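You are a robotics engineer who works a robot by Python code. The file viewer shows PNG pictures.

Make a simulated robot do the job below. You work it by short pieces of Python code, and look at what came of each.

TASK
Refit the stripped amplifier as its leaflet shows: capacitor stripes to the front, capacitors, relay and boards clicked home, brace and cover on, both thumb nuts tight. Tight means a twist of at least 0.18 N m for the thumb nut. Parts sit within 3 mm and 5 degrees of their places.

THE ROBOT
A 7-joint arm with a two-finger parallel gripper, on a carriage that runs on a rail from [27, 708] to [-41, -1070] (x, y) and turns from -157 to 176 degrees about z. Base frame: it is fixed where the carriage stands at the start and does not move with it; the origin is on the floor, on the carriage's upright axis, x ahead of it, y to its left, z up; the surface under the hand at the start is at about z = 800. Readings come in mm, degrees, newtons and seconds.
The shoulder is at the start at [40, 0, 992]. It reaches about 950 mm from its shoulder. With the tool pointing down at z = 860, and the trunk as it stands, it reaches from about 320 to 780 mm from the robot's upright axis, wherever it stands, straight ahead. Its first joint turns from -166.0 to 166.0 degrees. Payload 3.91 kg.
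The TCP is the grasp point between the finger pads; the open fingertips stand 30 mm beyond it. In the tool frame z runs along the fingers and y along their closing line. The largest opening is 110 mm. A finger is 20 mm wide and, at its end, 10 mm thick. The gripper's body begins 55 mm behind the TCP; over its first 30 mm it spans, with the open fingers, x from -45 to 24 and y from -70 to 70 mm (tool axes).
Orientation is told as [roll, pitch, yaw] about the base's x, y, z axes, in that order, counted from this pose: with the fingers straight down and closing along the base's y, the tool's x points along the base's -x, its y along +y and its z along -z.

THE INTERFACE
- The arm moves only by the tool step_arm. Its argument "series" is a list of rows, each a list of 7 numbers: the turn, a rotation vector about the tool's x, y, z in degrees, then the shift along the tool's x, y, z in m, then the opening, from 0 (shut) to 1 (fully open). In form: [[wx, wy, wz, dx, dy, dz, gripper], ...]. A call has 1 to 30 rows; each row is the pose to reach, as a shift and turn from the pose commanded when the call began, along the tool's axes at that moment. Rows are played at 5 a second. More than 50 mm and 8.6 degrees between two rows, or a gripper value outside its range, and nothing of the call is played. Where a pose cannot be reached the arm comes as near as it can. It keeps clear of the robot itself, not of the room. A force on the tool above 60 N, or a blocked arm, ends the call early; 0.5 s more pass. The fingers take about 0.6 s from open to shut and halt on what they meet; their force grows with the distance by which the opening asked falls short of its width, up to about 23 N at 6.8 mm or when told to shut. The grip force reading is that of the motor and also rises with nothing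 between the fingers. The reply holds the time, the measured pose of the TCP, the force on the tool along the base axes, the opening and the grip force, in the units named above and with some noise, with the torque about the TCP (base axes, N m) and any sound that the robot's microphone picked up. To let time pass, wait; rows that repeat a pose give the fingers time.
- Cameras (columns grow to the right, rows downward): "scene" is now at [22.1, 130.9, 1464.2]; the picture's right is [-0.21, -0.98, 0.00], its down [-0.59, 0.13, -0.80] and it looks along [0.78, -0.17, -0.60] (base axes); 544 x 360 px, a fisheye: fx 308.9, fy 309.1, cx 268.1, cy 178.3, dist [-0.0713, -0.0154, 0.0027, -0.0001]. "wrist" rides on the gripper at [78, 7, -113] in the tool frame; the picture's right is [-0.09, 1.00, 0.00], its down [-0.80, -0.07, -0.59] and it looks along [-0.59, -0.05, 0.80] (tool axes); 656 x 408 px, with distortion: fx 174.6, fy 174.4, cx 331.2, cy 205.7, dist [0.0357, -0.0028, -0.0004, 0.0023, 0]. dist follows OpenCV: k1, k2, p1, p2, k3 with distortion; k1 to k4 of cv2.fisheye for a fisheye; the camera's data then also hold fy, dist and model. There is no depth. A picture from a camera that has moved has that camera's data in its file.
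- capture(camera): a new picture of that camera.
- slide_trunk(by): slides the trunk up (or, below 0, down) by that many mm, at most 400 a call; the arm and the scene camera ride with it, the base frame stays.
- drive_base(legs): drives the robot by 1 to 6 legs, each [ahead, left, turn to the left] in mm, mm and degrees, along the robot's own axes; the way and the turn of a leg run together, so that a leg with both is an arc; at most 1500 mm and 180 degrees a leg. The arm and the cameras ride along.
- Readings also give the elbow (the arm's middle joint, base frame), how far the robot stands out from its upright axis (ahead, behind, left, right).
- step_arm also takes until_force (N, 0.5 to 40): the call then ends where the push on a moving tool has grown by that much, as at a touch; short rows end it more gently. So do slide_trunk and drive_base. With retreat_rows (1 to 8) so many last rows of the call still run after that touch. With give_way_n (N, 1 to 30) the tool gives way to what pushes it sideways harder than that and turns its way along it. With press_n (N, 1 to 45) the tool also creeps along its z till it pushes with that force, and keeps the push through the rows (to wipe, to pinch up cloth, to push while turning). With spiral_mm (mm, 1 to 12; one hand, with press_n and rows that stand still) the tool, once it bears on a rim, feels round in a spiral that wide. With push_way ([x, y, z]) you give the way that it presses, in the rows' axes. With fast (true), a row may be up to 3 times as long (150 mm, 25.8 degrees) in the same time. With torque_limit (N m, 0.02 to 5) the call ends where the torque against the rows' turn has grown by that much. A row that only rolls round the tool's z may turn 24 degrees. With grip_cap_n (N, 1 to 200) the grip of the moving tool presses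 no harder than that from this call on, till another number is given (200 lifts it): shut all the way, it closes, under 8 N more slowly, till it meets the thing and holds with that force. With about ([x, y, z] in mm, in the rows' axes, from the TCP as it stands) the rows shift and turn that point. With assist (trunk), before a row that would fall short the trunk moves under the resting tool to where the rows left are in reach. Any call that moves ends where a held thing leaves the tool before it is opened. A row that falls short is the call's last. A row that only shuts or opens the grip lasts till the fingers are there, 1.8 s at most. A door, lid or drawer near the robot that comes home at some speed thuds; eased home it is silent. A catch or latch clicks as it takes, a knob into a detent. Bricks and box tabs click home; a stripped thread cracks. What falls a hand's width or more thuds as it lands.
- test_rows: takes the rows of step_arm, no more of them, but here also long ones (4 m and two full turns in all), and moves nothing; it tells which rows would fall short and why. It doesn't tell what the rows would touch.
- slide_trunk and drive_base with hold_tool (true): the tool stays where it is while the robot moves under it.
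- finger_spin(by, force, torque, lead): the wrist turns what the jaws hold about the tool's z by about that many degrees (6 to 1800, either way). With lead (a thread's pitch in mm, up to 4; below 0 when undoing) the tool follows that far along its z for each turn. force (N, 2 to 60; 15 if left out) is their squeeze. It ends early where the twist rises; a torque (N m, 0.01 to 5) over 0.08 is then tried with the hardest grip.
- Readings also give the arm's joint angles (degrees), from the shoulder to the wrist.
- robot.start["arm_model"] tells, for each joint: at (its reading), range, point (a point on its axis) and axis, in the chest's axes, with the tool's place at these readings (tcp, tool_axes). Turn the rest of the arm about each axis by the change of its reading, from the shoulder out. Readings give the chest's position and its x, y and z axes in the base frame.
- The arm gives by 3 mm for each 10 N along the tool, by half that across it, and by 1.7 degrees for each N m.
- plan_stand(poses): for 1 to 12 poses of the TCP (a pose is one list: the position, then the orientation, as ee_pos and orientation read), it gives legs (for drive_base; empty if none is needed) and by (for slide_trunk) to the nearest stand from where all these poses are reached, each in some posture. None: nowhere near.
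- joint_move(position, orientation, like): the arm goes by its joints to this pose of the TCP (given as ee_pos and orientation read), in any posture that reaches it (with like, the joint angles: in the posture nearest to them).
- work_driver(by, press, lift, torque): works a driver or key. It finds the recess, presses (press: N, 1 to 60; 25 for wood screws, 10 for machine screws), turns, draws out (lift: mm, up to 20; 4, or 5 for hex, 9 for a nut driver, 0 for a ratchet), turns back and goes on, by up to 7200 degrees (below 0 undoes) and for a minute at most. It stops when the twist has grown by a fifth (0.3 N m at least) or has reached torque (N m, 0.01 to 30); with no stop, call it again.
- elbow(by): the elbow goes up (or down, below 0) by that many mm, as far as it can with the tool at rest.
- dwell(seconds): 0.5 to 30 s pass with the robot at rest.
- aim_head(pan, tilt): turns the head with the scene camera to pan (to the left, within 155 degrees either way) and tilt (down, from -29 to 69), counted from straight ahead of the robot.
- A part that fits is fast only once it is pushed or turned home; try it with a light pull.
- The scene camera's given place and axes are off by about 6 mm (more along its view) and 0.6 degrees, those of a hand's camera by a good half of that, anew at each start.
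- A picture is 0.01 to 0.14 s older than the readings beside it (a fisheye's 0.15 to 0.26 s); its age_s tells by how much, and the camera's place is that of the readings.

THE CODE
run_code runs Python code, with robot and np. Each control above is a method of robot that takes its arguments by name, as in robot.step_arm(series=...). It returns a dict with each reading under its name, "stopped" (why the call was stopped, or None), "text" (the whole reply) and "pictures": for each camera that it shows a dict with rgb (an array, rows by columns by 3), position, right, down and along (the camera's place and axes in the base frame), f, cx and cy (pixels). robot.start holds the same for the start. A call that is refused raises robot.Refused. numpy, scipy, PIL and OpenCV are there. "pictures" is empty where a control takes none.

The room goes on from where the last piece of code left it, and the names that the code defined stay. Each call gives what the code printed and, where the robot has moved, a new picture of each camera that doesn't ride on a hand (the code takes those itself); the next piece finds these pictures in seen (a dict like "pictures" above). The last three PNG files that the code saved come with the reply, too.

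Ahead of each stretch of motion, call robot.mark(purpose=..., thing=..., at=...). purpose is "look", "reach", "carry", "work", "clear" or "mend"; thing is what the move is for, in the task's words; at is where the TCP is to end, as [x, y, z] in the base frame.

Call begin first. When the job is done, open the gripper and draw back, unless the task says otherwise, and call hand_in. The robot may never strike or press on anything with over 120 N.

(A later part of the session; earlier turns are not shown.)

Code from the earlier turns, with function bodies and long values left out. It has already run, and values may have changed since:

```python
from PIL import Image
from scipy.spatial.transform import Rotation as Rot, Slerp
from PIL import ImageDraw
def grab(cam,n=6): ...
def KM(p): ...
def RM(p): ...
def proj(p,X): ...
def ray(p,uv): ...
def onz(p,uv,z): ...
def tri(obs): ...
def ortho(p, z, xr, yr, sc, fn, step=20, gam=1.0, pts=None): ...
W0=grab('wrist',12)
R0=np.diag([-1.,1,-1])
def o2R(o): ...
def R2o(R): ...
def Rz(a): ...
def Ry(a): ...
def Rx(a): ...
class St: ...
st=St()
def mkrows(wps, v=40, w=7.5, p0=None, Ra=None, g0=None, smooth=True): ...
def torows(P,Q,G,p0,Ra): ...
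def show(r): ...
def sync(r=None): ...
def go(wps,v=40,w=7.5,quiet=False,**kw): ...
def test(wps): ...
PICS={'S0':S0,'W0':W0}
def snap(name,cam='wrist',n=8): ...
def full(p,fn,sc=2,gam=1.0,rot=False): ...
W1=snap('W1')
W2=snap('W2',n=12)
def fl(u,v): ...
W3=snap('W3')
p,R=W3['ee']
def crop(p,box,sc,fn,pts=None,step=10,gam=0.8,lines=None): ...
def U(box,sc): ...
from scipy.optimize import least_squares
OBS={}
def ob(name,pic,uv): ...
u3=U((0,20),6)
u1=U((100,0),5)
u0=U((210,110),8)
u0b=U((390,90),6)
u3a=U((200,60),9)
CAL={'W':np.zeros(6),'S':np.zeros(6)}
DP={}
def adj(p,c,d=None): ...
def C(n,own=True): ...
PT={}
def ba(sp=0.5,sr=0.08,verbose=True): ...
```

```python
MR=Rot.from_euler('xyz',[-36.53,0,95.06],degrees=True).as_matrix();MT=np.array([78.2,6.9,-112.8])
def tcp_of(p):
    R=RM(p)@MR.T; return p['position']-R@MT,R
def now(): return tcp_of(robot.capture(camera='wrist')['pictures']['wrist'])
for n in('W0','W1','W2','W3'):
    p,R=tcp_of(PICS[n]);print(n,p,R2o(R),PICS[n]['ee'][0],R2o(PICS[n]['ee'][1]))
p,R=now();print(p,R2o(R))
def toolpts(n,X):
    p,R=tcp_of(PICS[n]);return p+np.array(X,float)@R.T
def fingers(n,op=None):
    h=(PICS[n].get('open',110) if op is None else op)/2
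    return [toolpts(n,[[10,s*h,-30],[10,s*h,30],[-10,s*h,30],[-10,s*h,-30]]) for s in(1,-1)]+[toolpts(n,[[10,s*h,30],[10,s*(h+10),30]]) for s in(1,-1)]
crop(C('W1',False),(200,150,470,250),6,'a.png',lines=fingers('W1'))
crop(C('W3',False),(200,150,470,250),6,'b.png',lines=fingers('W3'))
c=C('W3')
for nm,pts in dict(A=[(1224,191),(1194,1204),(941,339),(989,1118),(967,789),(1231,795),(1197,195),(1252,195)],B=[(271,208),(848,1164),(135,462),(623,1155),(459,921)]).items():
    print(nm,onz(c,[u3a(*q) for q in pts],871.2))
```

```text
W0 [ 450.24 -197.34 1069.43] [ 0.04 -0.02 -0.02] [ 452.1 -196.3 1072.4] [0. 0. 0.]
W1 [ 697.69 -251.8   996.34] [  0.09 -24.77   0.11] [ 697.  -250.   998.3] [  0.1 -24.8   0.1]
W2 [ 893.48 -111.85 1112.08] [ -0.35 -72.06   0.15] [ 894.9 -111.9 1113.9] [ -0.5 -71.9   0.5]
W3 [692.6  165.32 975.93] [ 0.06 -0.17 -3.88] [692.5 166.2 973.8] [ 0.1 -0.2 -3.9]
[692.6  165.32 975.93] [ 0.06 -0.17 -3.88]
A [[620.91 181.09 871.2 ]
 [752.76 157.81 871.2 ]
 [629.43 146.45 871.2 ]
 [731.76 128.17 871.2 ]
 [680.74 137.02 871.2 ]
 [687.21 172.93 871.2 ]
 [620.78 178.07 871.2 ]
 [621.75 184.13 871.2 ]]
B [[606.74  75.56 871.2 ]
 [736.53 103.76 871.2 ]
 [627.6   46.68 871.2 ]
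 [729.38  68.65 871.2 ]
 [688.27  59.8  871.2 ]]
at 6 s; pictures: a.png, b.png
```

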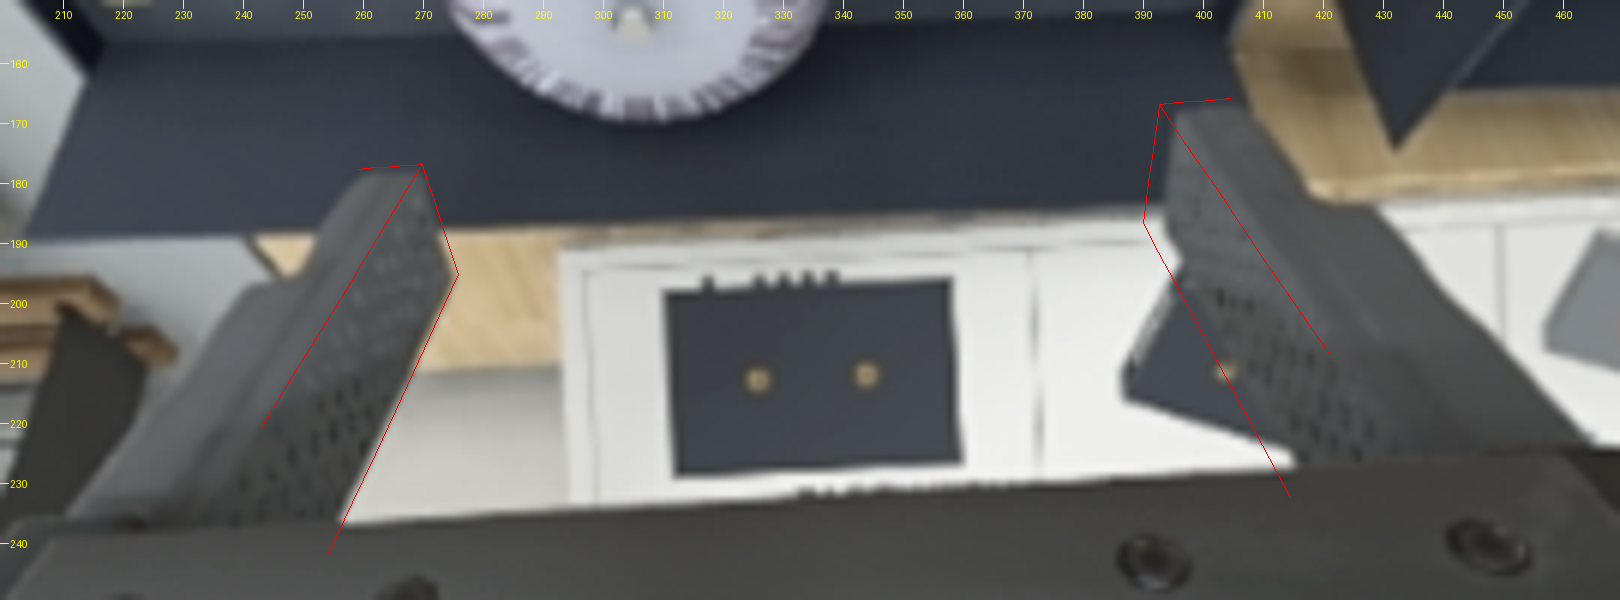

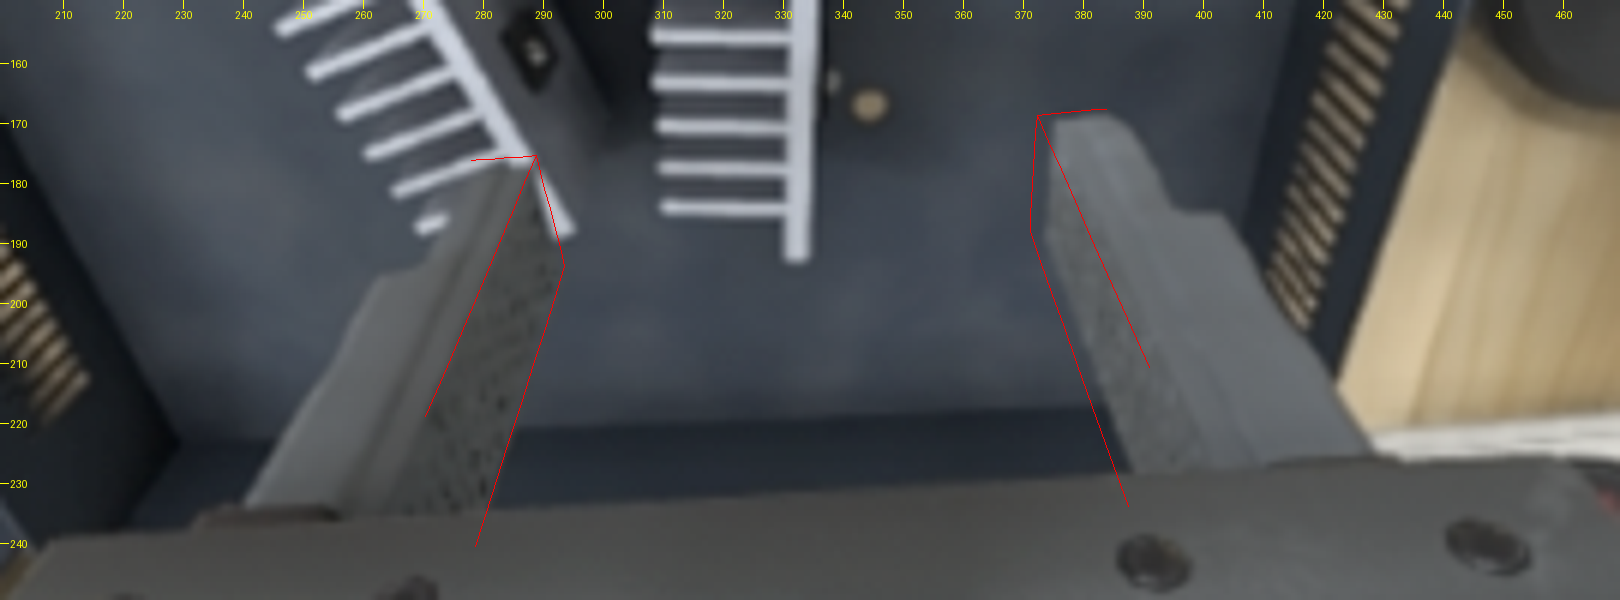

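```python
uf=U((200,150),6)
FT=[([10,55,30],uf(1177,108)),([-10,55,30],uf(1163,226)),([10,-55,30],uf(420,171)),([-10,-55,30],uf(455,277)),
    ([10,37.5,30],uf(1054,120)),([-10,37.5,30],uf(1046,238)),([10,-37.5,30],uf(533,161)),([-10,-37.5,30],uf(562,265))]
TCAM=dict(W0);TCAM['position']=MT;TCAM['right'],TCAM['down'],TCAM['along']=MR.T
ZP={}
def ba(sp=0.4,sr=0.06,verbose=True,only=None):
    names=[n for n in OBS if len(OBS[n])>1];pics=sorted({k for n in names for k in OBS[n]})
    X0=[tri([(C(k),uv) for k,uv in OBS[n].items()])[0] for n in names]
    idx={k:[i for i,n in enumerate(names) if k in OBS[n]] for k in pics};uvs={k:np.array([OBS[names[i]][k] for i in idx[k]]) for k in pics}
    m=12+6*len(pics);FX=np.array([a for a,b in FT]);FU=np.array([b for a,b in FT])
    def f(x,det=False):
        c={'W':x[:6],'S':x[6:12]};X=x[m:].reshape(-1,3);o=[];D={}
        for j,k in enumerate(pics):
            d=x[12+6*j:18+6*j];e=proj(adj(PICS[k],c[k[0]],d),X[idx[k]])-uvs[k];D[k]=e
            o+=[e.ravel()/0.3,d[:3]/sr,d[3:]/sp]
        e=proj(adj(TCAM,x[:6]),FX)-FU;D['f']=e
        o+=[x[:3]/0.4,x[3:6]/3,x[6:9]/0.7,x[9:12]/7,e.ravel()/0.7]
        return D if det else np.concatenate(o)
    s=least_squares(f,np.r_[CAL['W'],CAL['S'],np.zeros(6*len(pics)),np.ravel(X0)],loss='soft_l1',f_scale=2)
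    x=s.x;CAL['W']=x[:6];CAL['S']=x[6:12];sd=np.sqrt(np.diag(np.linalg.inv(s.jac.T@s.jac)))
    print('calW',x[:6],'+-',sd[:6],'calS',x[6:12]);D=f(x,True);print('finger err',np.abs(D['f']).mean(0),D['f'].mean(0))
    for j,k in enumerate(pics):
        DP[k]=x[12+6*j:18+6*j];e=np.linalg.norm(D[k],axis=1)
        if verbose: print(k,DP[k],'rms',e.mean().round(2),'worst',names[idx[k][e.argmax()]],e.max().round(2))
    for i,n in enumerate(names):
        PT[n]=x[m+3*i:m+3*i+3]
        if verbose is True and (only is None or n.startswith(only)): print(n,PT[n],sd[m+3*i:m+3*i+3].round(1))
ba()
c=C('W3');zt=(PT['hsA_near'][2]+PT['hsB_near'][2])/2
HS={}
for nm,pts in dict(A=[(1224,191),(1194,1204),(941,339),(989,1118),(967,789),(1231,795)],B=[(271,208),(848,1164),(135,462),(623,1155),(459,921)]).items():
    X=onz(c,[u3a(*q) for q in pts],zt);d=X[1]-X[0];a=np.degrees(np.arctan2(d[1],d[0]));m=(X[0]+X[1])/2
    print(nm,m,a,np.linalg.norm(d),((X-m)@Rz(a))[2:]);HS[nm]=(m,a)
```

```text
calW [-0.4   0.05 -0.22 -0.88 -2.09  2.98] +- [0.2  0.11 0.1  0.41 0.61 0.71] calS [-0. -0. -0.  0. -0. -0.]
finger err [0.38 0.46] [-0.01 -0.01]
W0 [-0.03 -0.03 -0.03  0.16 -0.16  0.06] rms 0.12 worst pcbFL 0.35
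W1 [ 0.    0.03  0.01 -0.29  0.09 -0.06] rms 0.08 worst keyRed 0.22
W3 [ 0.02 -0.01  0.03  0.12  0.07  0.  ] rms 0.08 worst keyRed 0.35
markL [ 650.73 -238.86  815.01] [1.  0.6 1.1]
markR [ 647.45 -286.77  814.97] [1.1 0.6 1.2]
spot1 [587.51 -85.76 798.73] [1.  0.8 1.1]
spot2 [ 575.93 -168.75  798.32] [1.  0.9 1.1]
spot3 [ 572.82 -240.78  798.39] [1.1 0.9 1.2]
pcbFL [ 646.88 -210.13  813.87] [1.  0.6 1. ]
pcbFR [ 637.44 -363.26  811.13] [1.2 1.2 2.3]
pcbBL [ 705.16 -214.03  815.1 ] [1.1 0.6 1. ]
pcbBR [ 694.59 -365.81  815.36] [1.2 0.8 1.3]
bolt [ 772.52 -293.36  866.09] [1.1 0.8 1.1]
keyRed [ 736.27 -188.94  819.02] [1.1 0.7 1. ]
keyGreen [ 716.71 -391.34  817.99] [2.2 2.  3.4]
keyYel [ 626.75 -257.07  818.65] [1.1 1.  1.2]
postL [ 715.02 -221.71  903.54] [0.9 0.6 0.9]
hsA_near [622.77 179.56 867.32] [0.7 0.6 1.4]
hsB_near [608.97  74.08 867.21] [0.7 0.6 1.1]
covNL_bot [639.86 305.22 801.  ] [0.9 1.3 2.2]
covNL_top [638.66 305.94 872.75] [0.8 1.4 2.1]
A [688.82 168.09 867.27] -9.848029369874281 134.0568943465914 [[-52.63 -32.57   0.  ]
 [ 51.46 -32.86   0.  ]
 [ -0.46 -32.98   0.  ]
 [ -0.36   3.49   0.  ]]
B [673.87  88.3  867.27] 12.300696389606939 132.9077882024512 [[-52.17 -32.69   0.  ]
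 [ 52.09 -32.9    0.  ]
 [  9.93 -32.78   0.  ]]
at 6 s; pictures: none, as the robot has not moved
```

```python
def sync(r=None):
    if r: st.last=r
    st.p,st.R=now()
def where():
    p,R=now();print('  tcp',p,R2o(R),'| cmd',st.p,R2o(st.R));return p,R
def Y(a): return Rz(a)@R0
sync()
m,a=HS['A'];gA=m+Rz(a)@[0,-15,0];gA[2]=862
robot.mark(purpose='reach',thing='heat sink',at=gA.tolist())
go([(gA+[0,0,50],Y(a),56),(gA,Y(a),56,25)]);where()
go([(gA,Y(a),0)]);where()
W4=snap('W4');full(W4,'w.png',2,0.8,True)
test([(gA+[0,0,110],Y(a)),([690,10,985],Y(-97)),([715,-135,960],Y(-184))])
test([(gA+[0,0,110],Y(a)),([690,10,985],Y(83)),([715,-135,960],Y(176))])
```

```text
t 7.5 pos [689.8, 153.6, 861.9] ori [0.2, 0.2, -10.0] F [-0.6, -0.6, 0.6] T [0.0, 0.0, 0.03] open 55.9 gf 0.1 J [-25.5, 55.3, -24.5, 62.9, 22.1, 66.2, 11.5] stop None
   >> joints allow a turn about the tool's z of: [170.0, -210.0]
  tcp [687.43 151.81 860.17] [ 0.18  0.3  -9.9 ] | cmd [686.25 153.31 862.  ] [ 0.    0.   -9.85]
t 8.4 pos [689.9, 154.0, 861.5] ori [0.1, 0.2, -10.0] F [0.1, -0.6, -0.1] T [0.02, 0.14, -0.01] open 34.2 gf 23.1 J [-25.5, 55.3, -24.5, 62.9, 22.1, 66.2, 11.6] stop None
   >> mean force: [0.06, -0.16, 0.18] | joints allow a turn about the tool's z of: [170.0, -210.0]
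  tcp [687.52 152.24 859.78] [ 0.15  0.3  -9.9 ] | cmd [686.25 153.31 862.  ] [ 0.    0.   -9.85]
every row is in reach
every row is in reach
at 8 s; pictures: scene, w.png
```

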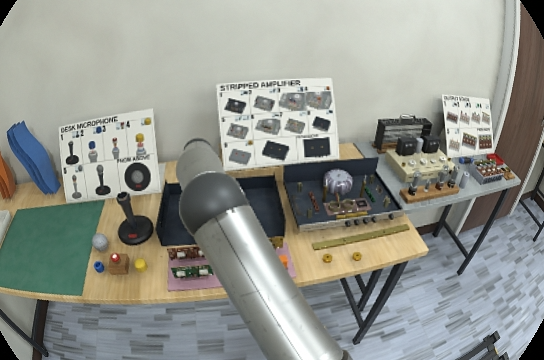

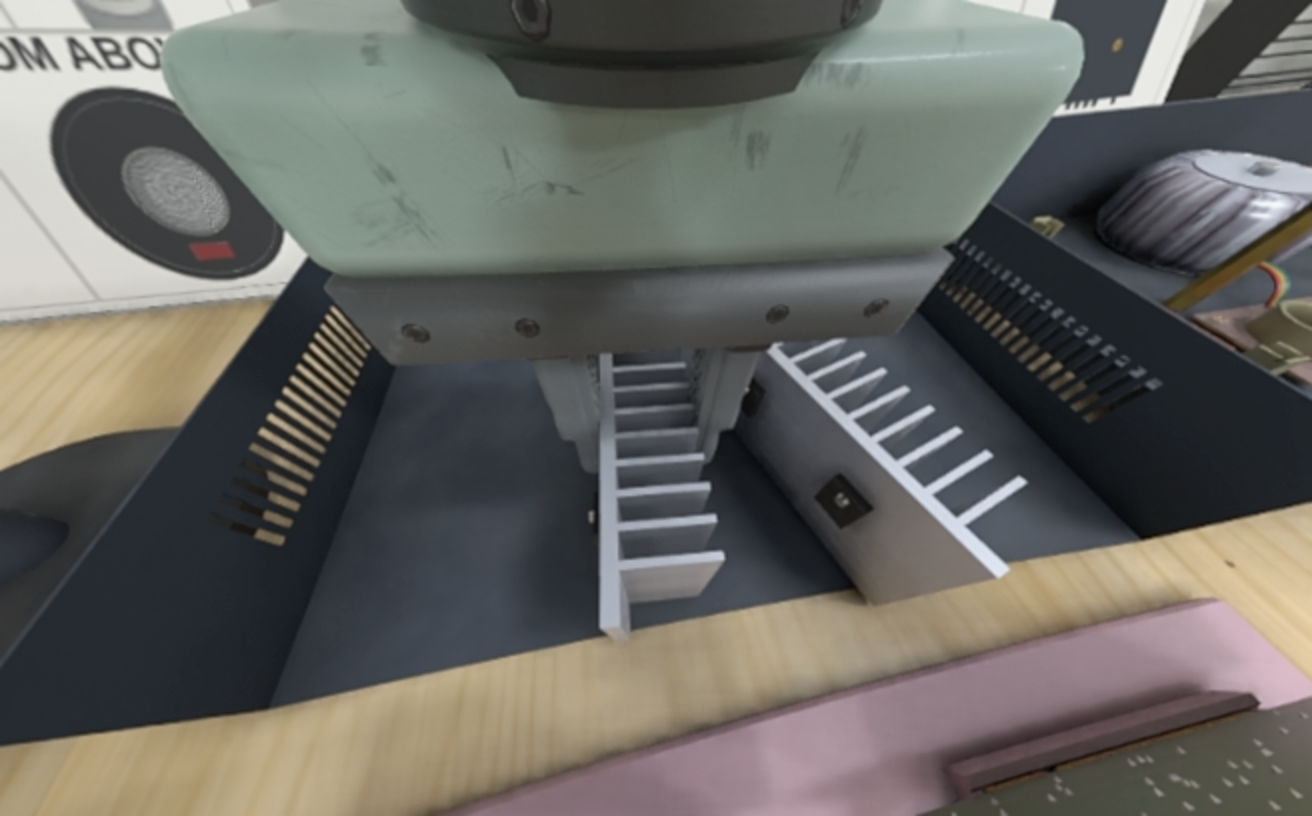

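```python
def multi(items,fn,sc=12,half=22,gam=0.7,cols=3,pts=None,lines=None):
    ims=[]
    for p,c in items:
        if len(c)==3: c=proj(p,c)[0]
        H,W=p['rgb'].shape[:2]
        x0=int(np.clip(round(c[0])-half,0,W-2*half));y0=int(np.clip(round(c[1])-half,0,H-2*half))
        crop(p,(x0,y0,x0+2*half,y0+2*half),sc,'/tmp/t.bmp',pts=pts,lines=lines,gam=gam,step=10);ims.append((Image.open('/tmp/t.bmp').copy(),x0,y0))
    s=2*half*sc;rows=(len(ims)+cols-1)//cols;o=Image.new('RGB',(s*min(cols,len(ims)),s*rows))
    for i,(im,_,_) in enumerate(ims): o.paste(im,((i%cols)*s,(i//cols)*s))
    o.save(fn)
    def back(X,Y):
        i=int(Y//s)*cols+int(X//s);return (ims[i][1]+(X%s)/sc-.5,ims[i][2]+(Y%s)/sc-.5)
    return back
bk=multi([(C('W1'),(434,26)),(C('W3'),(97,152)),(C('W0'),(358,214)),(C('W1'),(390,140)),(C('W3'),(162,222)),(C('W4'),(133,294))],'a.png')
```

```text
at 8 s; pictures: a.png
```

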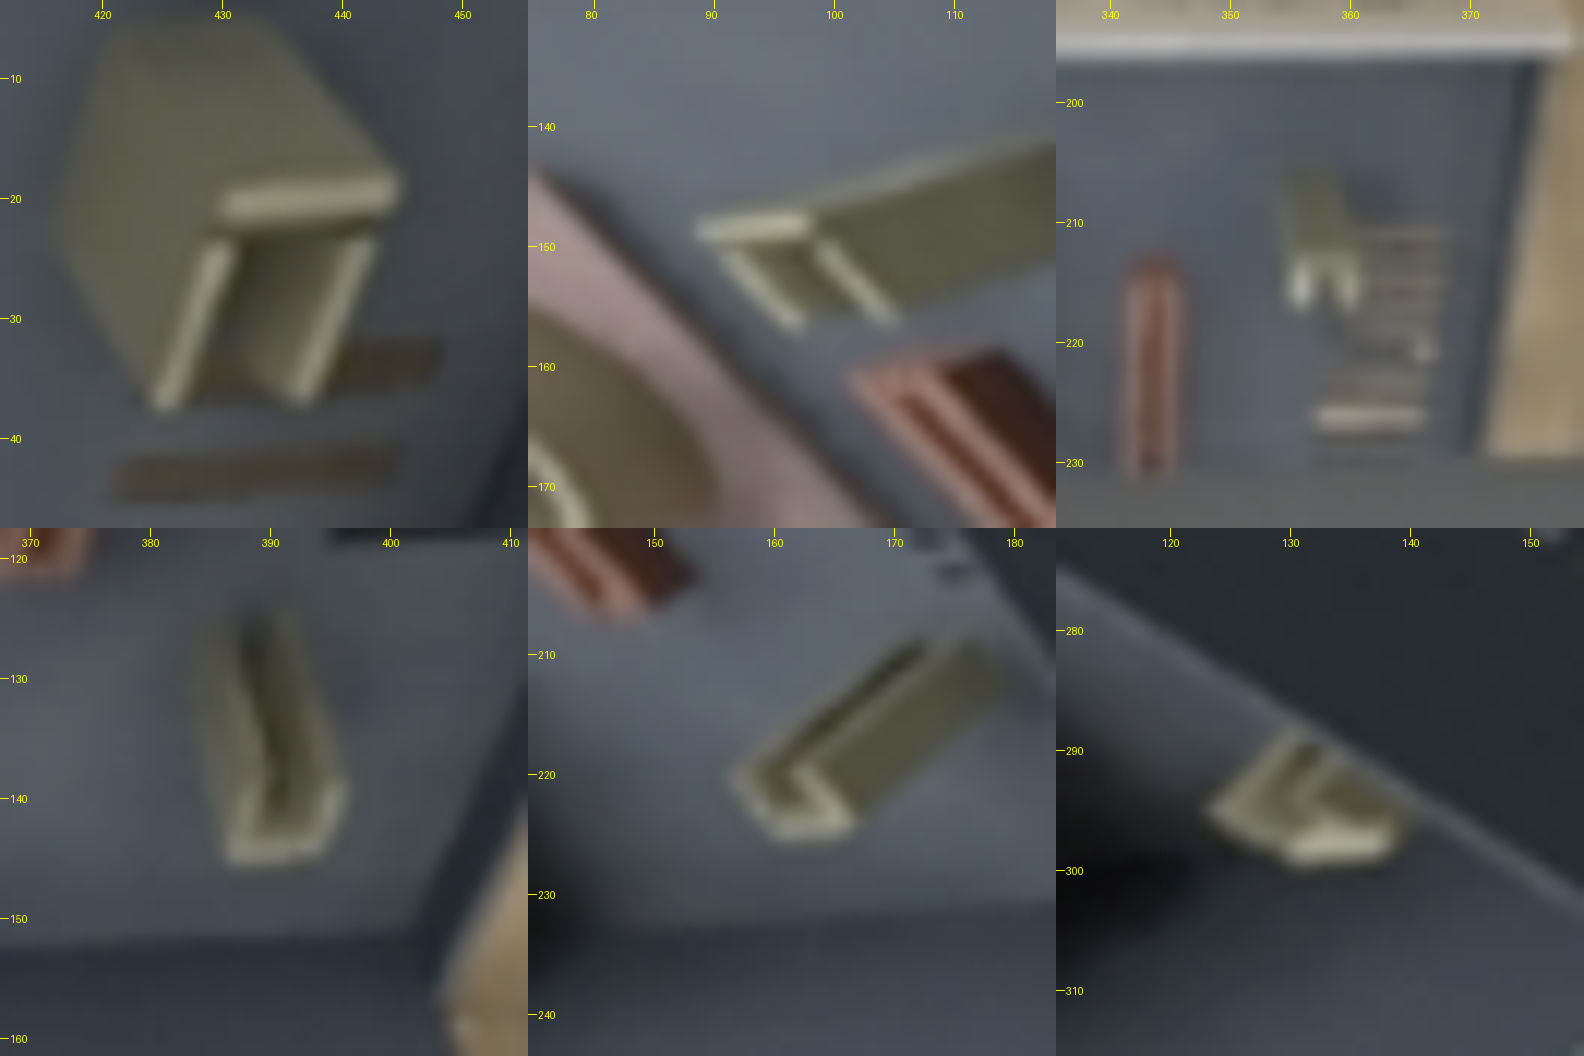

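```python
ob('gLF','W1',bk(311,197));ob('gLF','W3',bk(754,226))
ob('gLB','W1',bk(275,850));ob('gLB','W3',bk(812,828));ob('gLB','W4',bk(1339,846))
ob('spot1','W4',fl(1230,563.5))
ba(only='g')
d=PT['gLB']-PT['gLF'];aC=np.degrees(np.arctan2(d[1],d[0]));mL=(PT['gLB']+PT['gLF'])/2;print(aC,mL,np.linalg.norm(d))
tg=mL+Rz(aC)@[0,15,0];tg[2]=925
robot.mark(purpose='carry',thing='heat sink',at=[tg[0],tg[1],872])
go([(gA+[0,0,95],Y(a)),([tg[0],tg[1],965],Y(a-0.999*(a-(aC-180)))),(tg,Y(aC-180),None,25)]);where()
W5=snap('W5');full(W5,'w.png',2,0.8)
```

```text
calW [-0.38 -0.02 -0.34 -0.61 -2.03  2.92] +- [0.17 0.1  0.1  0.39 0.54 0.71] calS [-0. -0.  0.  0.  0. -0.]
finger err [0.39 0.45] [-0.01 -0.01]
W0 [-0.03 -0.02 -0.03  0.07 -0.21  0.08] rms 0.12 worst pcbFL 0.36
W1 [-0.    0.04  0.01 -0.27  0.07 -0.14] rms 0.08 worst keyRed 0.22
W3 [ 0.09  0.01  0.01  0.03  0.18 -0.43] rms 0.1 worst gLB 0.52
W4 [-0.07 -0.04  0.02  0.16 -0.03  0.51] rms 0.22 worst gLB 0.41
gLF [ 651.89 -150.22  844.26] [0.8 0.6 0.8]
gLB [ 788.9  -159.57  845.04] [0.9 0.7 0.9]
-3.906999357599279 [ 720.39 -154.89  844.65] 137.32536630246653
t 9.6 pos [691.1, 147.1, 954.0] ori [0.1, 0.1, -15.5] F [-0.8, -0.6, 0.1] T [-0.01, -0.02, 0.02] open 0.0 gf 16.7 J [-24.7, 50.6, -26.1, 56.7, 20.6, 76.6, 17.9] stop stopped in row 4: the held thing left the tool; the commanded pose is now the measured one
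   >> joints allow a turn about the tool's z of: [170.0, -210.0] | stopped in row 4: the held thing left the tool; the commanded pose is now the measured one
  tcp [689.91 145.51 953.12] [  0.1    0.12 -15.34] | cmd [689.91 145.51 953.12] [  0.1    0.12 -15.34]
at 10 s; pictures: scene, w.png
```

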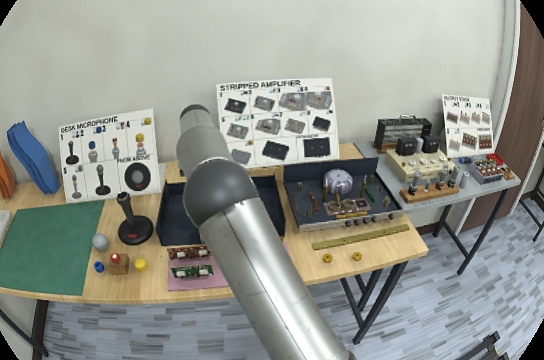

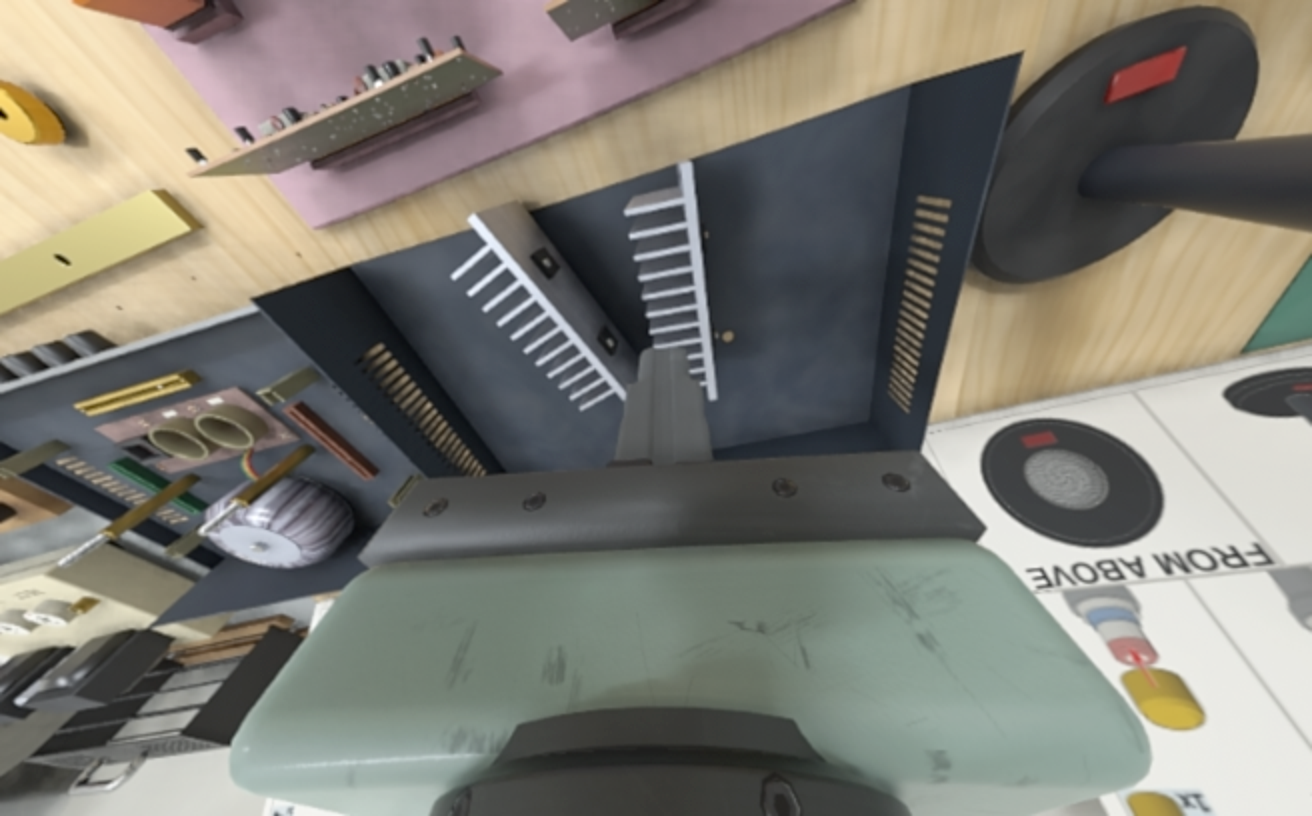

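```python
print(st.last['text'])
def hs_lines(m,a,zt=867.2):
    L=[[[-66.5,3,0],[66.5,3,0],[66.5,-3,0],[-66.5,-3,0],[-66.5,3,0],[-66.5,3,-66],[-66.5,-3,-66],[-66.5,-3,0]]]+[[[x,-3,0],[x,-33,0]] for x in np.linspace(-52,52,11)]
    return [np.array(l)@Rz(a).T+[m[0],m[1],zt] for l in L]
L=hs_lines(*HS['A'])+hs_lines(*HS['B'])
crop(C('W5'),(210,60,390,220),8,'a.png',lines=L)
crop(C('W4'),(130,60,400,250),6,'b.png',lines=L)
```

```text
t: 9.6
ee_pos: [691.1, 147.1, 954.0]
orientation: [0.1, 0.1, -15.5]
ft_force: [-0.8, -0.6, 0.1]
torque: [-0.01, -0.02, 0.02]
opening: 0.0
gripper_force: 16.7
joint angles: [-24.7, 50.6, -26.1, 56.7, 20.6, 76.6, 17.9]
elbow: [332.7, 119.8, 1204.6]
joints allow a turn about the tool's z of: [170.0, -210.0]
trunk travel left (down, up): [-438.0, 152.0]
robot x, y, heading: [-1.3, 2.2, 0.2]
stands out: [738.0, 209.0, 923.0, 1285.0]
chest position: [1.3, -0.4, 992.8]
chest axes: [[1.0, 0.0, 0.0], [0.0, 1.0, 0.0], [0.0, 0.0, 1.0]]
head pan, tilt: [-12.0, 37.0]
stopped in row 4: the held thing left the tool; the commanded pose is now the measured one
at 10 s; pictures: a.png, b.png
```

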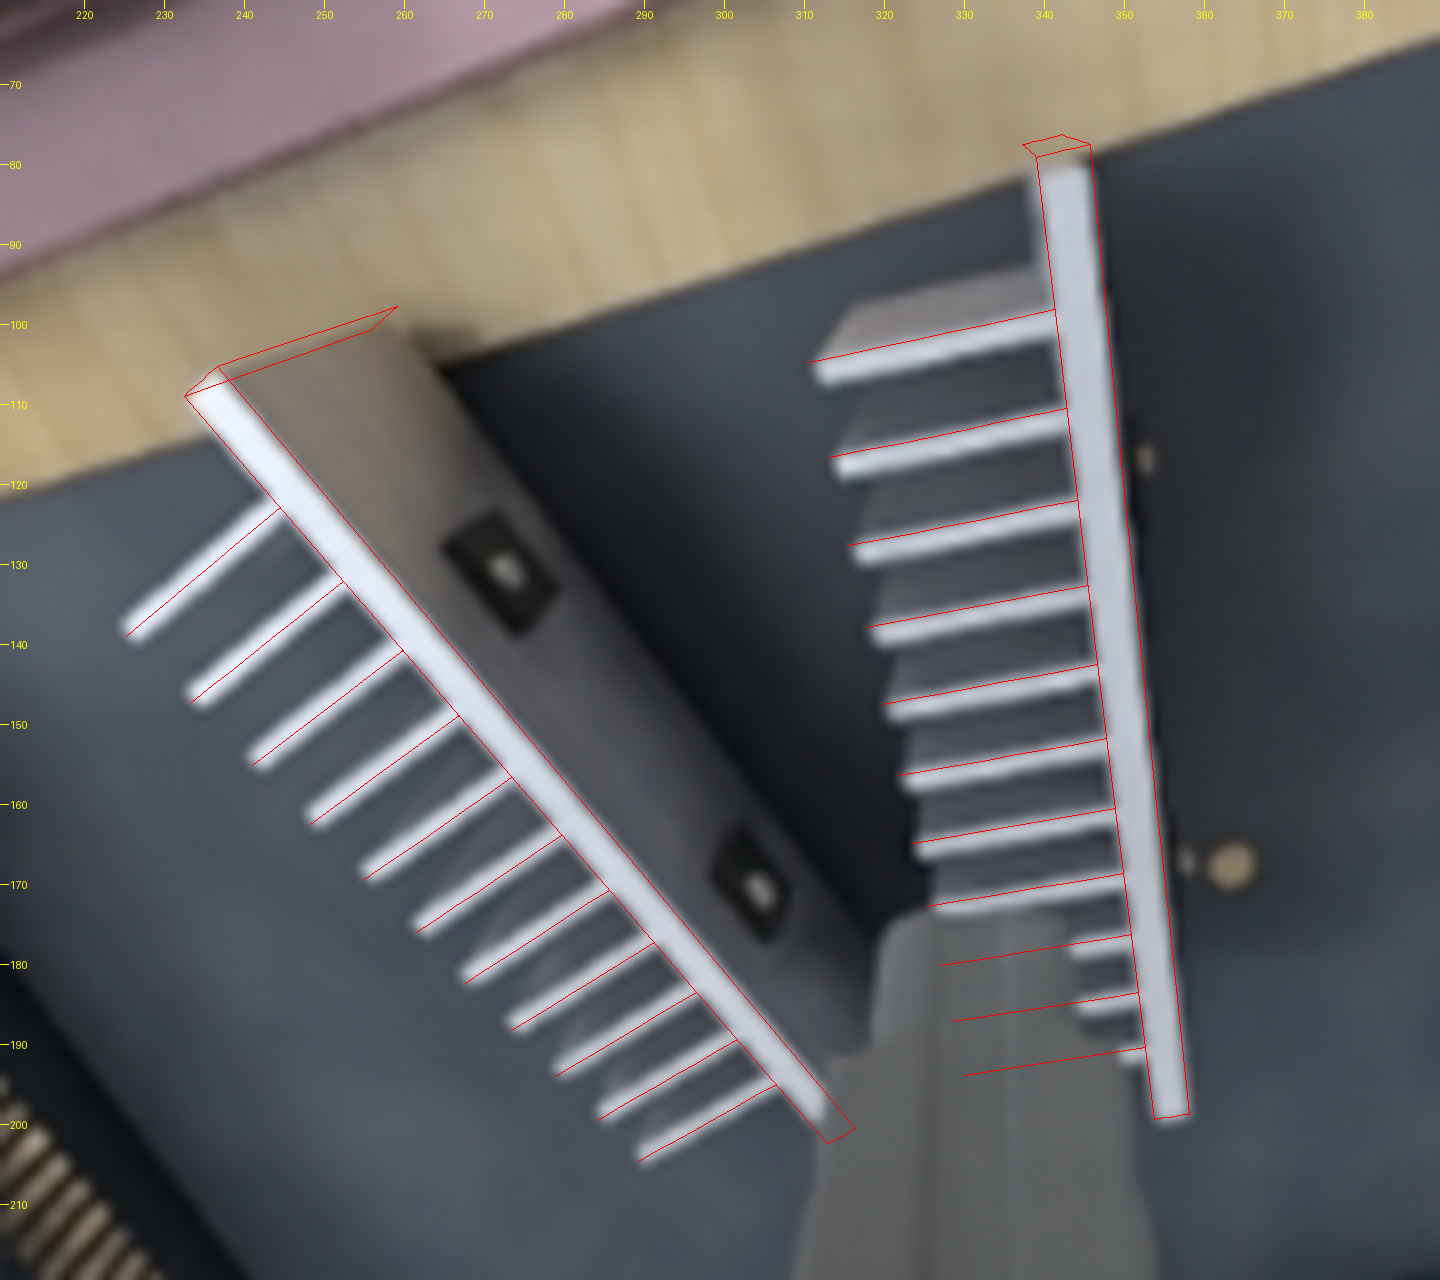

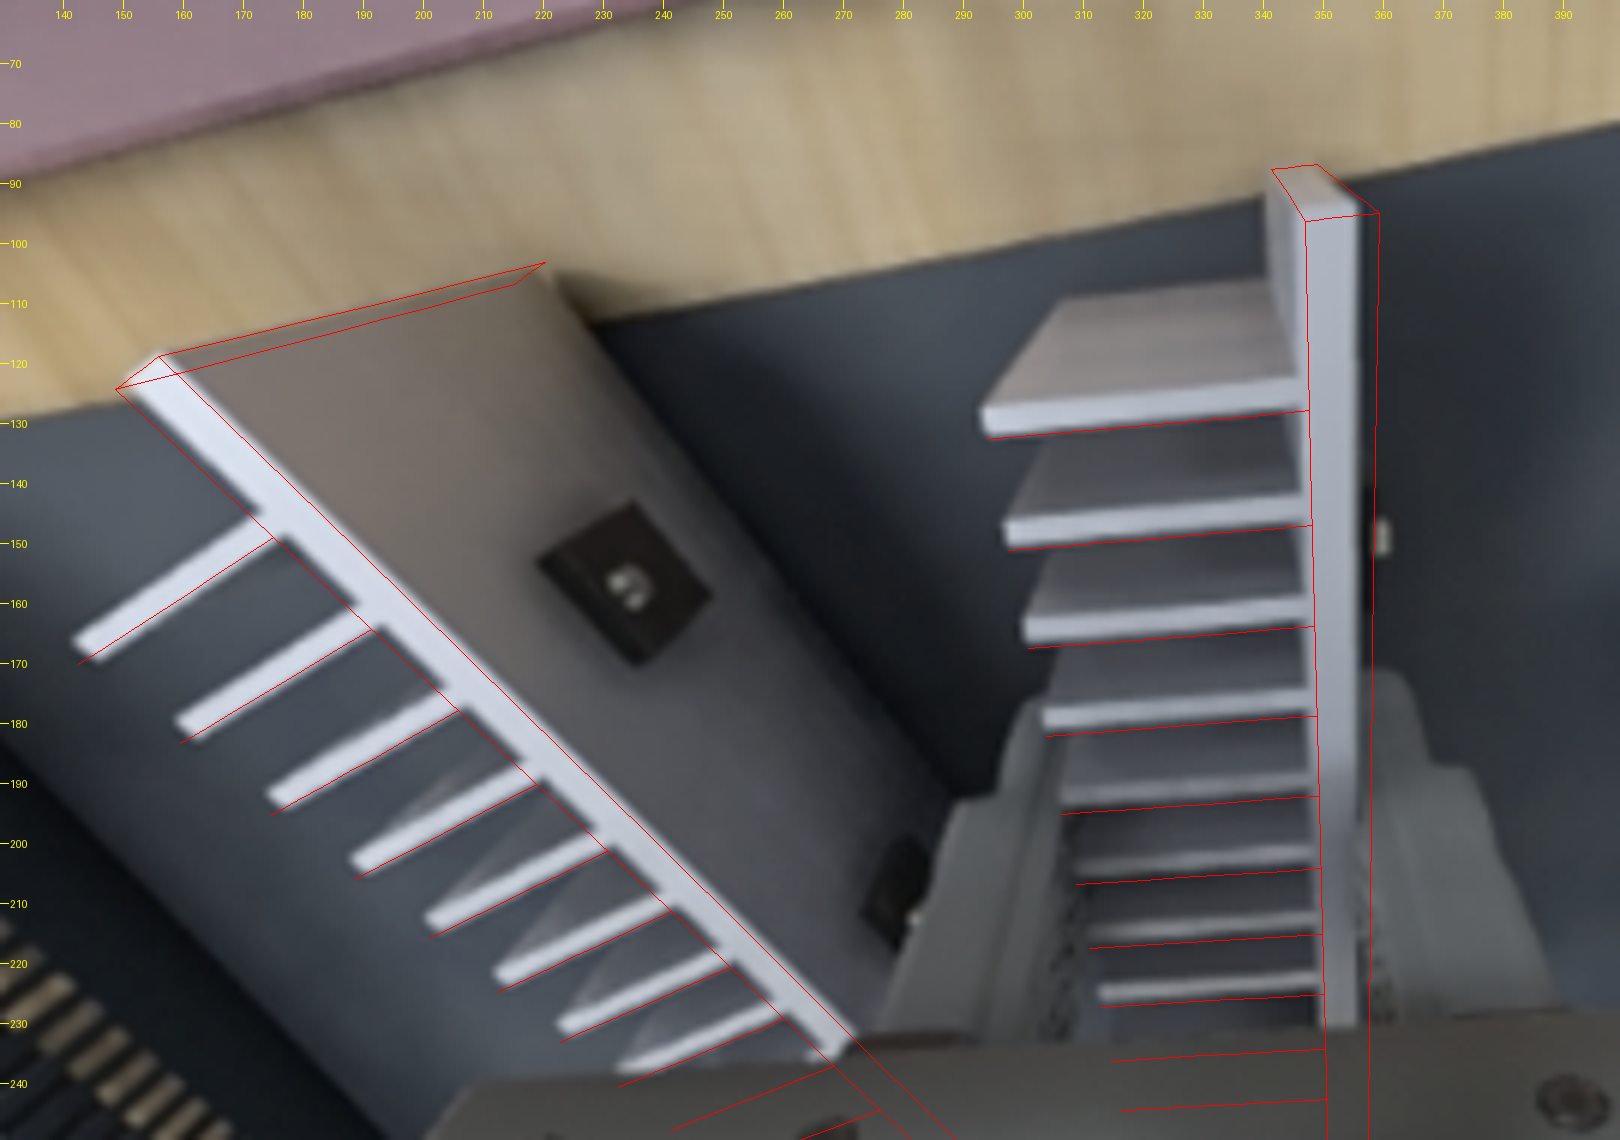

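```python
sync();st.g=0
gA=np.array([688.0,153.0,845])
robot.mark(purpose='mend',thing='heat sink',at=gA.tolist())
go([(gA+[0,0,100],Y(a),56),(gA+[0,0,70],Y(a),56,12),(gA,Y(a),56,25)]);where()
go([(gA,Y(a),0)]);where()
go([(gA+[0,0,10],Y(a),0,3),(gA+[0,0,10],Y(a),0),(gA+[0,0,10],Y(a),0)]);where()
W6=snap('W6');crop(C('W6'),(130,40,400,250),6,'b.png',lines=L)
```

```text
t 11.5 pos [687.8, 155.6, 846.8] ori [0.1, 0.1, -10.0] F [0.2, -0.4, -0.1] T [-0.01, -0.03, -0.02] open 56.5 gf 0.1 J [-24.8, 55.9, -22.6, 63.6, 20.9, 64.2, 12.3] stop None
   >> joints allow a turn about the tool's z of: [180.0, -210.0]
  tcp [687.43 154.24 844.87] [ 0.12  0.23 -9.93] | cmd [688. 153. 845.] [ 0.    0.   -9.85]
t 12.4 pos [687.8, 155.5, 846.7] ori [0.1, 0.1, -10.0] F [0.4, 0.3, 0.9] T [0.03, 0.2, 0.02] open 34.5 gf 22.9 J [-24.9, 55.9, -22.6, 63.7, 20.8, 64.2, 12.3] stop None
   >> mean force: [-0.01, -0.15, 0.27] | joints allow a turn about the tool's z of: [180.0, -210.0]
  tcp [687.41 154.17 844.79] [ 0.04  0.23 -9.94] | cmd [688. 153. 845.] [ 0.    0.   -9.85]
t 13.7 pos [688.3, 154.3, 855.3] ori [0.0, 0.1, -10.0] F [-0.1, 0.0, -3.3] T [0.03, -0.01, -0.02] open 34.5 gf 23.2 J [-24.8, 55.4, -22.7, 63.2, 20.6, 65.1, 12.4] stop None
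   >> mean force: [-0.07, 0.29, -2.4] | joints allow a turn about the tool's z of: [180.0, -210.0]
  tcp [688.02 153.06 854.52] [ 0.1   0.19 -9.87] | cmd [688. 153. 855.] [ 0.    0.   -9.85]
at 14 s; pictures: scene, b.png
```

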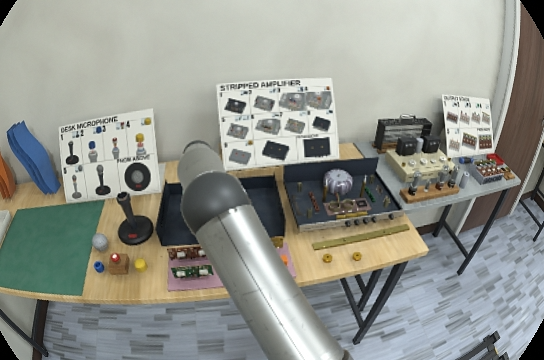

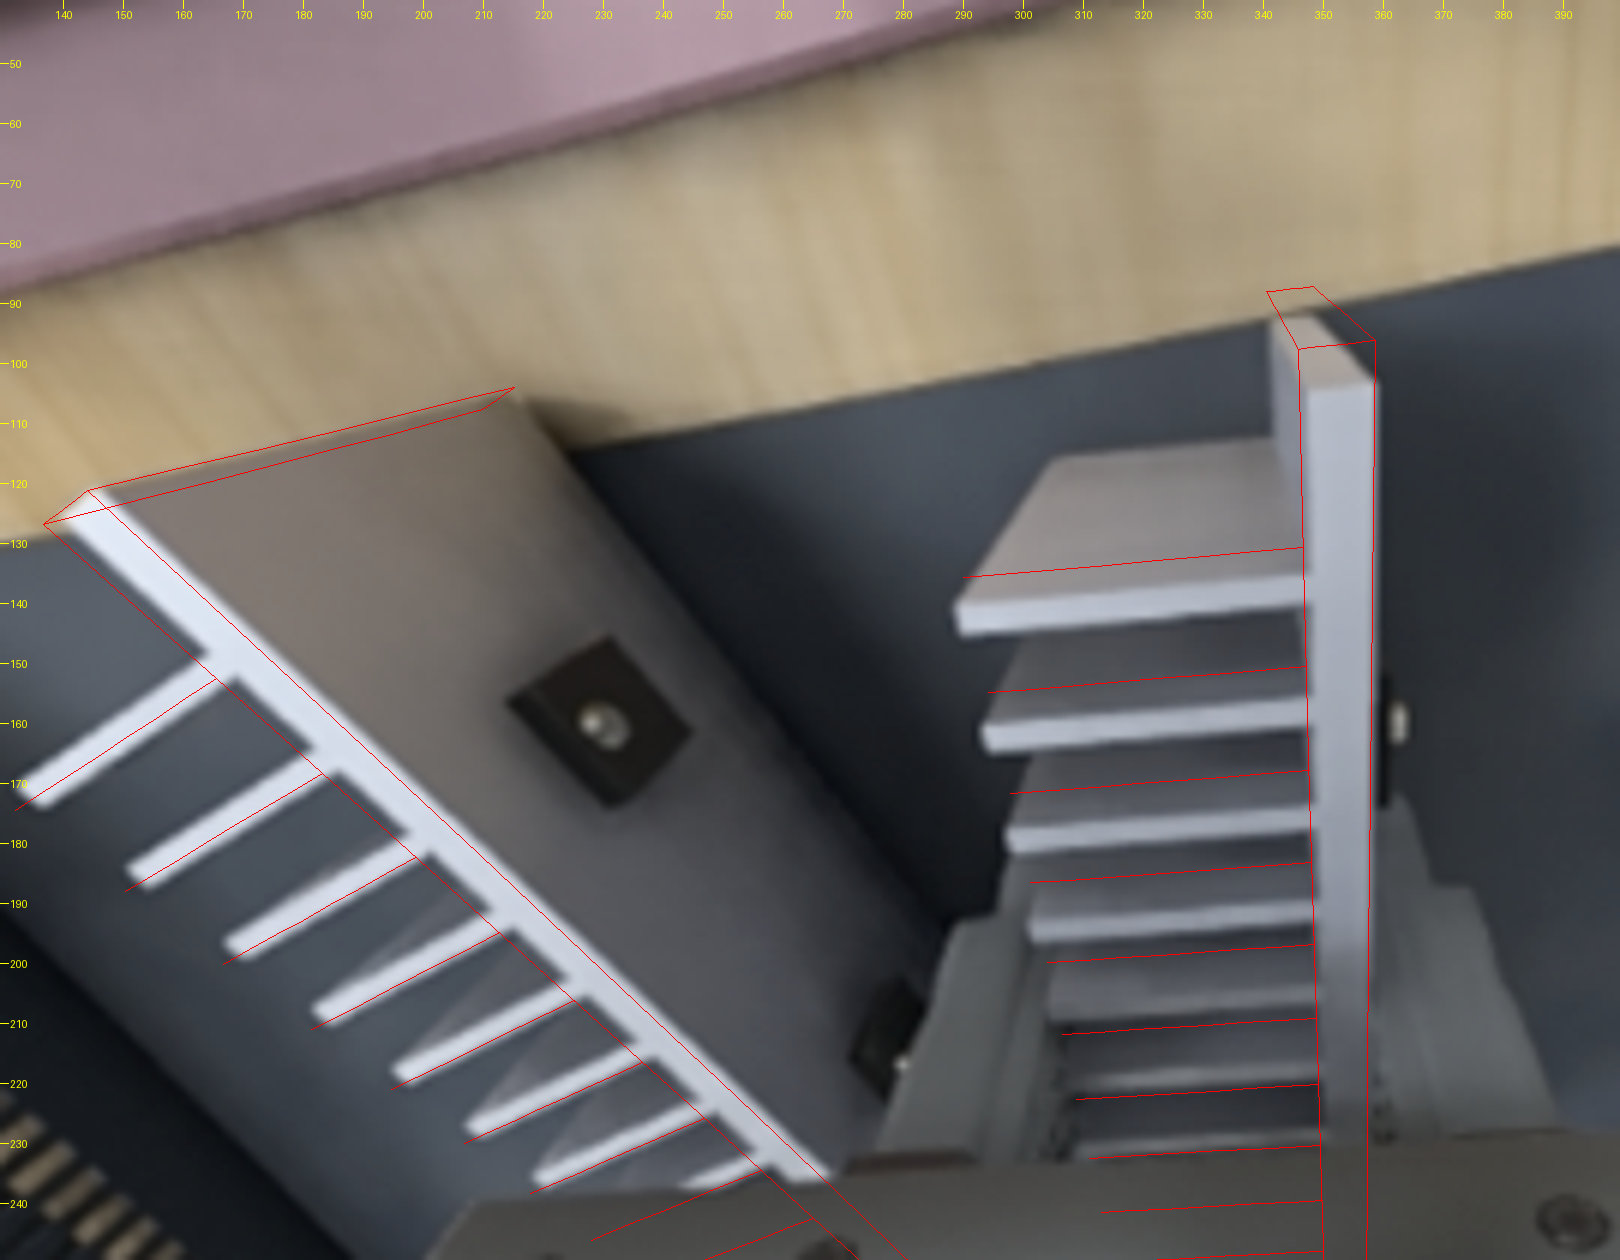

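```python
def fitpose(cam,Xm,uv,p0,Rm0,verbose=True):
    Xm=np.array(Xm,float);uv=np.array(uv,float)
    def f(x): return (proj(cam,Xm@(Rot.from_rotvec(np.radians(x[:3])).as_matrix()@Rm0).T+x[3:])-uv).ravel()
    s=least_squares(f,np.r_[0,0,0,p0]);R=Rot.from_rotvec(np.radians(s.x[:3])).as_matrix()@Rm0
    sd=np.sqrt(np.diag(np.linalg.inv(s.jac.T@s.jac)))*0.3
    if verbose: print('fit',s.x[3:],Rot.from_matrix(R).as_euler('xyz',degrees=True),'res',np.abs(s.fun).mean().round(2),np.abs(s.fun).max().round(2),'sd',sd)
    return s.x[3:],R
u6=U((130,40),6);u4=U((130,60),6);u5=U((210,60),8)
# B as static reference
ob('hsB_near','W6',u6(75,502));ob('hsB_near','W4',u4(143,366));ob('hsB_near','W5',u5(204,382))
for i,(q6,q4,q5,q3) in enumerate([((22,800),(82,651),(123,634),(135,462)),((134,880),(183,730),(189,702),(200,551)),((231,951),(274,802),(246,767),(259,635)),((321,1014),(357,868),(305,824),(313,712)),((403,1074),(430,926),(362,876),(367,787)),((472,1133),(498,979),(415,930),(415,857))]):
    for k,u,q in(('W6',u6,q6),('W4',u4,q4),('W5',u5,q5),('W3',u3a,q3)): ob('hsB_f%d'%i,k,u(*q))
ob('hsB_scr','W6',u6(604,725));ob('hsB_scr','W4',u4(630,586));ob('hsB_scr','W5',u5(506,572));ob('hsB_scr','W3',u3a(579,490))
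ob('covHoleL','W5',u5(1232,866));ob('covHoleL','W3',u3a(1304,968))
f2=U((0,0),2)
ob('spot1','W5',f2(298,255));ob('spot2','W5',f2(193,277.5));ob('spot3','W5',f2(119.5,307.5))
ba(only=('hs','g'))
```

```text
calW [-0.31 -0.04 -0.34 -0.56 -1.85  2.84] +- [0.14 0.09 0.09 0.37 0.47 0.7 ] calS [-0.  0.  0. -0.  0.  0.]
finger err [0.4  0.45] [0.   0.01]
W0 [-0.03 -0.03 -0.02  0.1  -0.23  0.13] rms 0.13 worst pcbFL 0.37
W1 [-0.    0.04  0.01 -0.3   0.03 -0.12] rms 0.08 worst keyRed 0.23
W3 [ 0.1   0.01  0.01 -0.   -0.11 -0.46] rms 0.15 worst gLB 0.49
W4 [-0.07 -0.    0.02  0.42  0.26  0.81] rms 0.26 worst hsB_f4 0.57
W5 [ 0.02  0.02  0.02 -0.19  0.27 -0.25] rms 0.23 worst hsB_near 0.43
W6 [-0.01 -0.03 -0.04 -0.   -0.21  0.06] rms 0.24 worst hsB_f4 0.51
hsA_near [622.33 179.51 866.12] [0.5 0.5 1.2]
hsB_near [608.62  73.99 866.24] [0.5 0.5 0.8]
gLF [ 651.64 -150.28  844.47] [0.7 0.6 0.8]
gLB [ 788.84 -159.62  845.04] [0.8 0.7 0.8]
hsB_f0 [629.5   44.29 865.7 ] [0.5 0.8 1. ]
hsB_f1 [639.76  46.46 865.46] [0.5 0.8 1. ]
hsB_f2 [650.21  47.76 864.61] [0.6 0.9 1.1]
hsB_f3 [660.53  49.97 864.28] [0.6 0.8 1.1]
hsB_f4 [670.58  52.88 864.68] [0.6 0.8 1.1]
hsB_f5 [680.7   55.45 865.28] [0.7 0.8 1. ]
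hsB_scr [642.55  87.48 841.03] [0.6 0.9 1.5]
at 14 s; pictures: none, as the robot has not moved
```

```python
fx=np.linspace(-52,52,11)
Xm=[[-66.5,0,0],[-66.5,0,-64.5],[fx[0],-33,0],[fx[0]-1.3,-33,-64.5],[fx[1],-33,0],[fx[2],-33,0],[fx[3],-33,0],[fx[0],-3,0],[fx[7],-33,0]]
uv=[u6(*q) for q in[(1343.5,385.5),(1292,319),(956,619),(1052,459),(984,738),(1008,840),(1030,930),(1311,590),(1075,1149)]]
def TC(): return adj(TCAM,CAL['W'])
p6,R6=tcp_of(W6)
ph,Rh=fitpose(C('W6',False),Xm,uv,[689,168,875],Rz(a))
print(R6.T@(ph-p6),Rot.from_matrix(R0@R6.T@Rh).as_euler('xyz',degrees=True))
uv=[u4(*q) for q in[(1328,206),(1287,171),(981,420),(1058,300),(1005,534),(1024,630),(1043,718),(1300,391),(1099,993)]]
p4,R4=tcp_of(W4)
ph4,Rh4=fitpose(C('W4',False),Xm,uv,[689,168,875],Rz(a))
print(R4.T@(ph4-p4),Rot.from_matrix(R0@R4.T@Rh4).as_euler('xyz',degrees=True))
```

```text
fit [691.85 166.71 868.66] [  0.02   1.08 -10.51] res 1.24 5.15 sd [0.16 0.13 0.13 0.09 0.12 0.26]
[ -1.39  14.14 -14.11] [-0.08  0.88 -0.64]
fit [687.68 167.64 863.88] [-0.19 -0.63 -9.87] res 0.28 0.82 sd [0.17 0.14 0.14 0.09 0.13 0.29]
[ 2.51 15.21 -4.05] [-0.33 -0.93  0.03]
at 14 s; pictures: none, as the robot has not moved
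```

```python
Xm6=Xm[:-1]+[[fx[6],-33,0]]
uv=[u6(*q) for q in[(1343.5,385.5),(1292,319),(956,619),(1052,459),(984,738),(1008,840),(1030,930),(1311,590),(1075,1149)]]
ph,Rh=fitpose(C('W6',False),Xm6,uv,[689,168,875],Rz(a))
hp,hR=R6.T@(ph-p6),R6.T@Rh
print(hp,Rot.from_matrix(R0@hR).as_euler('xyz',degrees=True))
```

```text
fit [690.79 167.97 873.44] [-0.   -0.34 -9.75] res 0.25 0.67 sd [0.16 0.13 0.13 0.09 0.12 0.25]
[ -0.11  15.2  -18.89] [-0.11 -0.53  0.12]
at 14 s; pictures: none, as the robot has not moved
```

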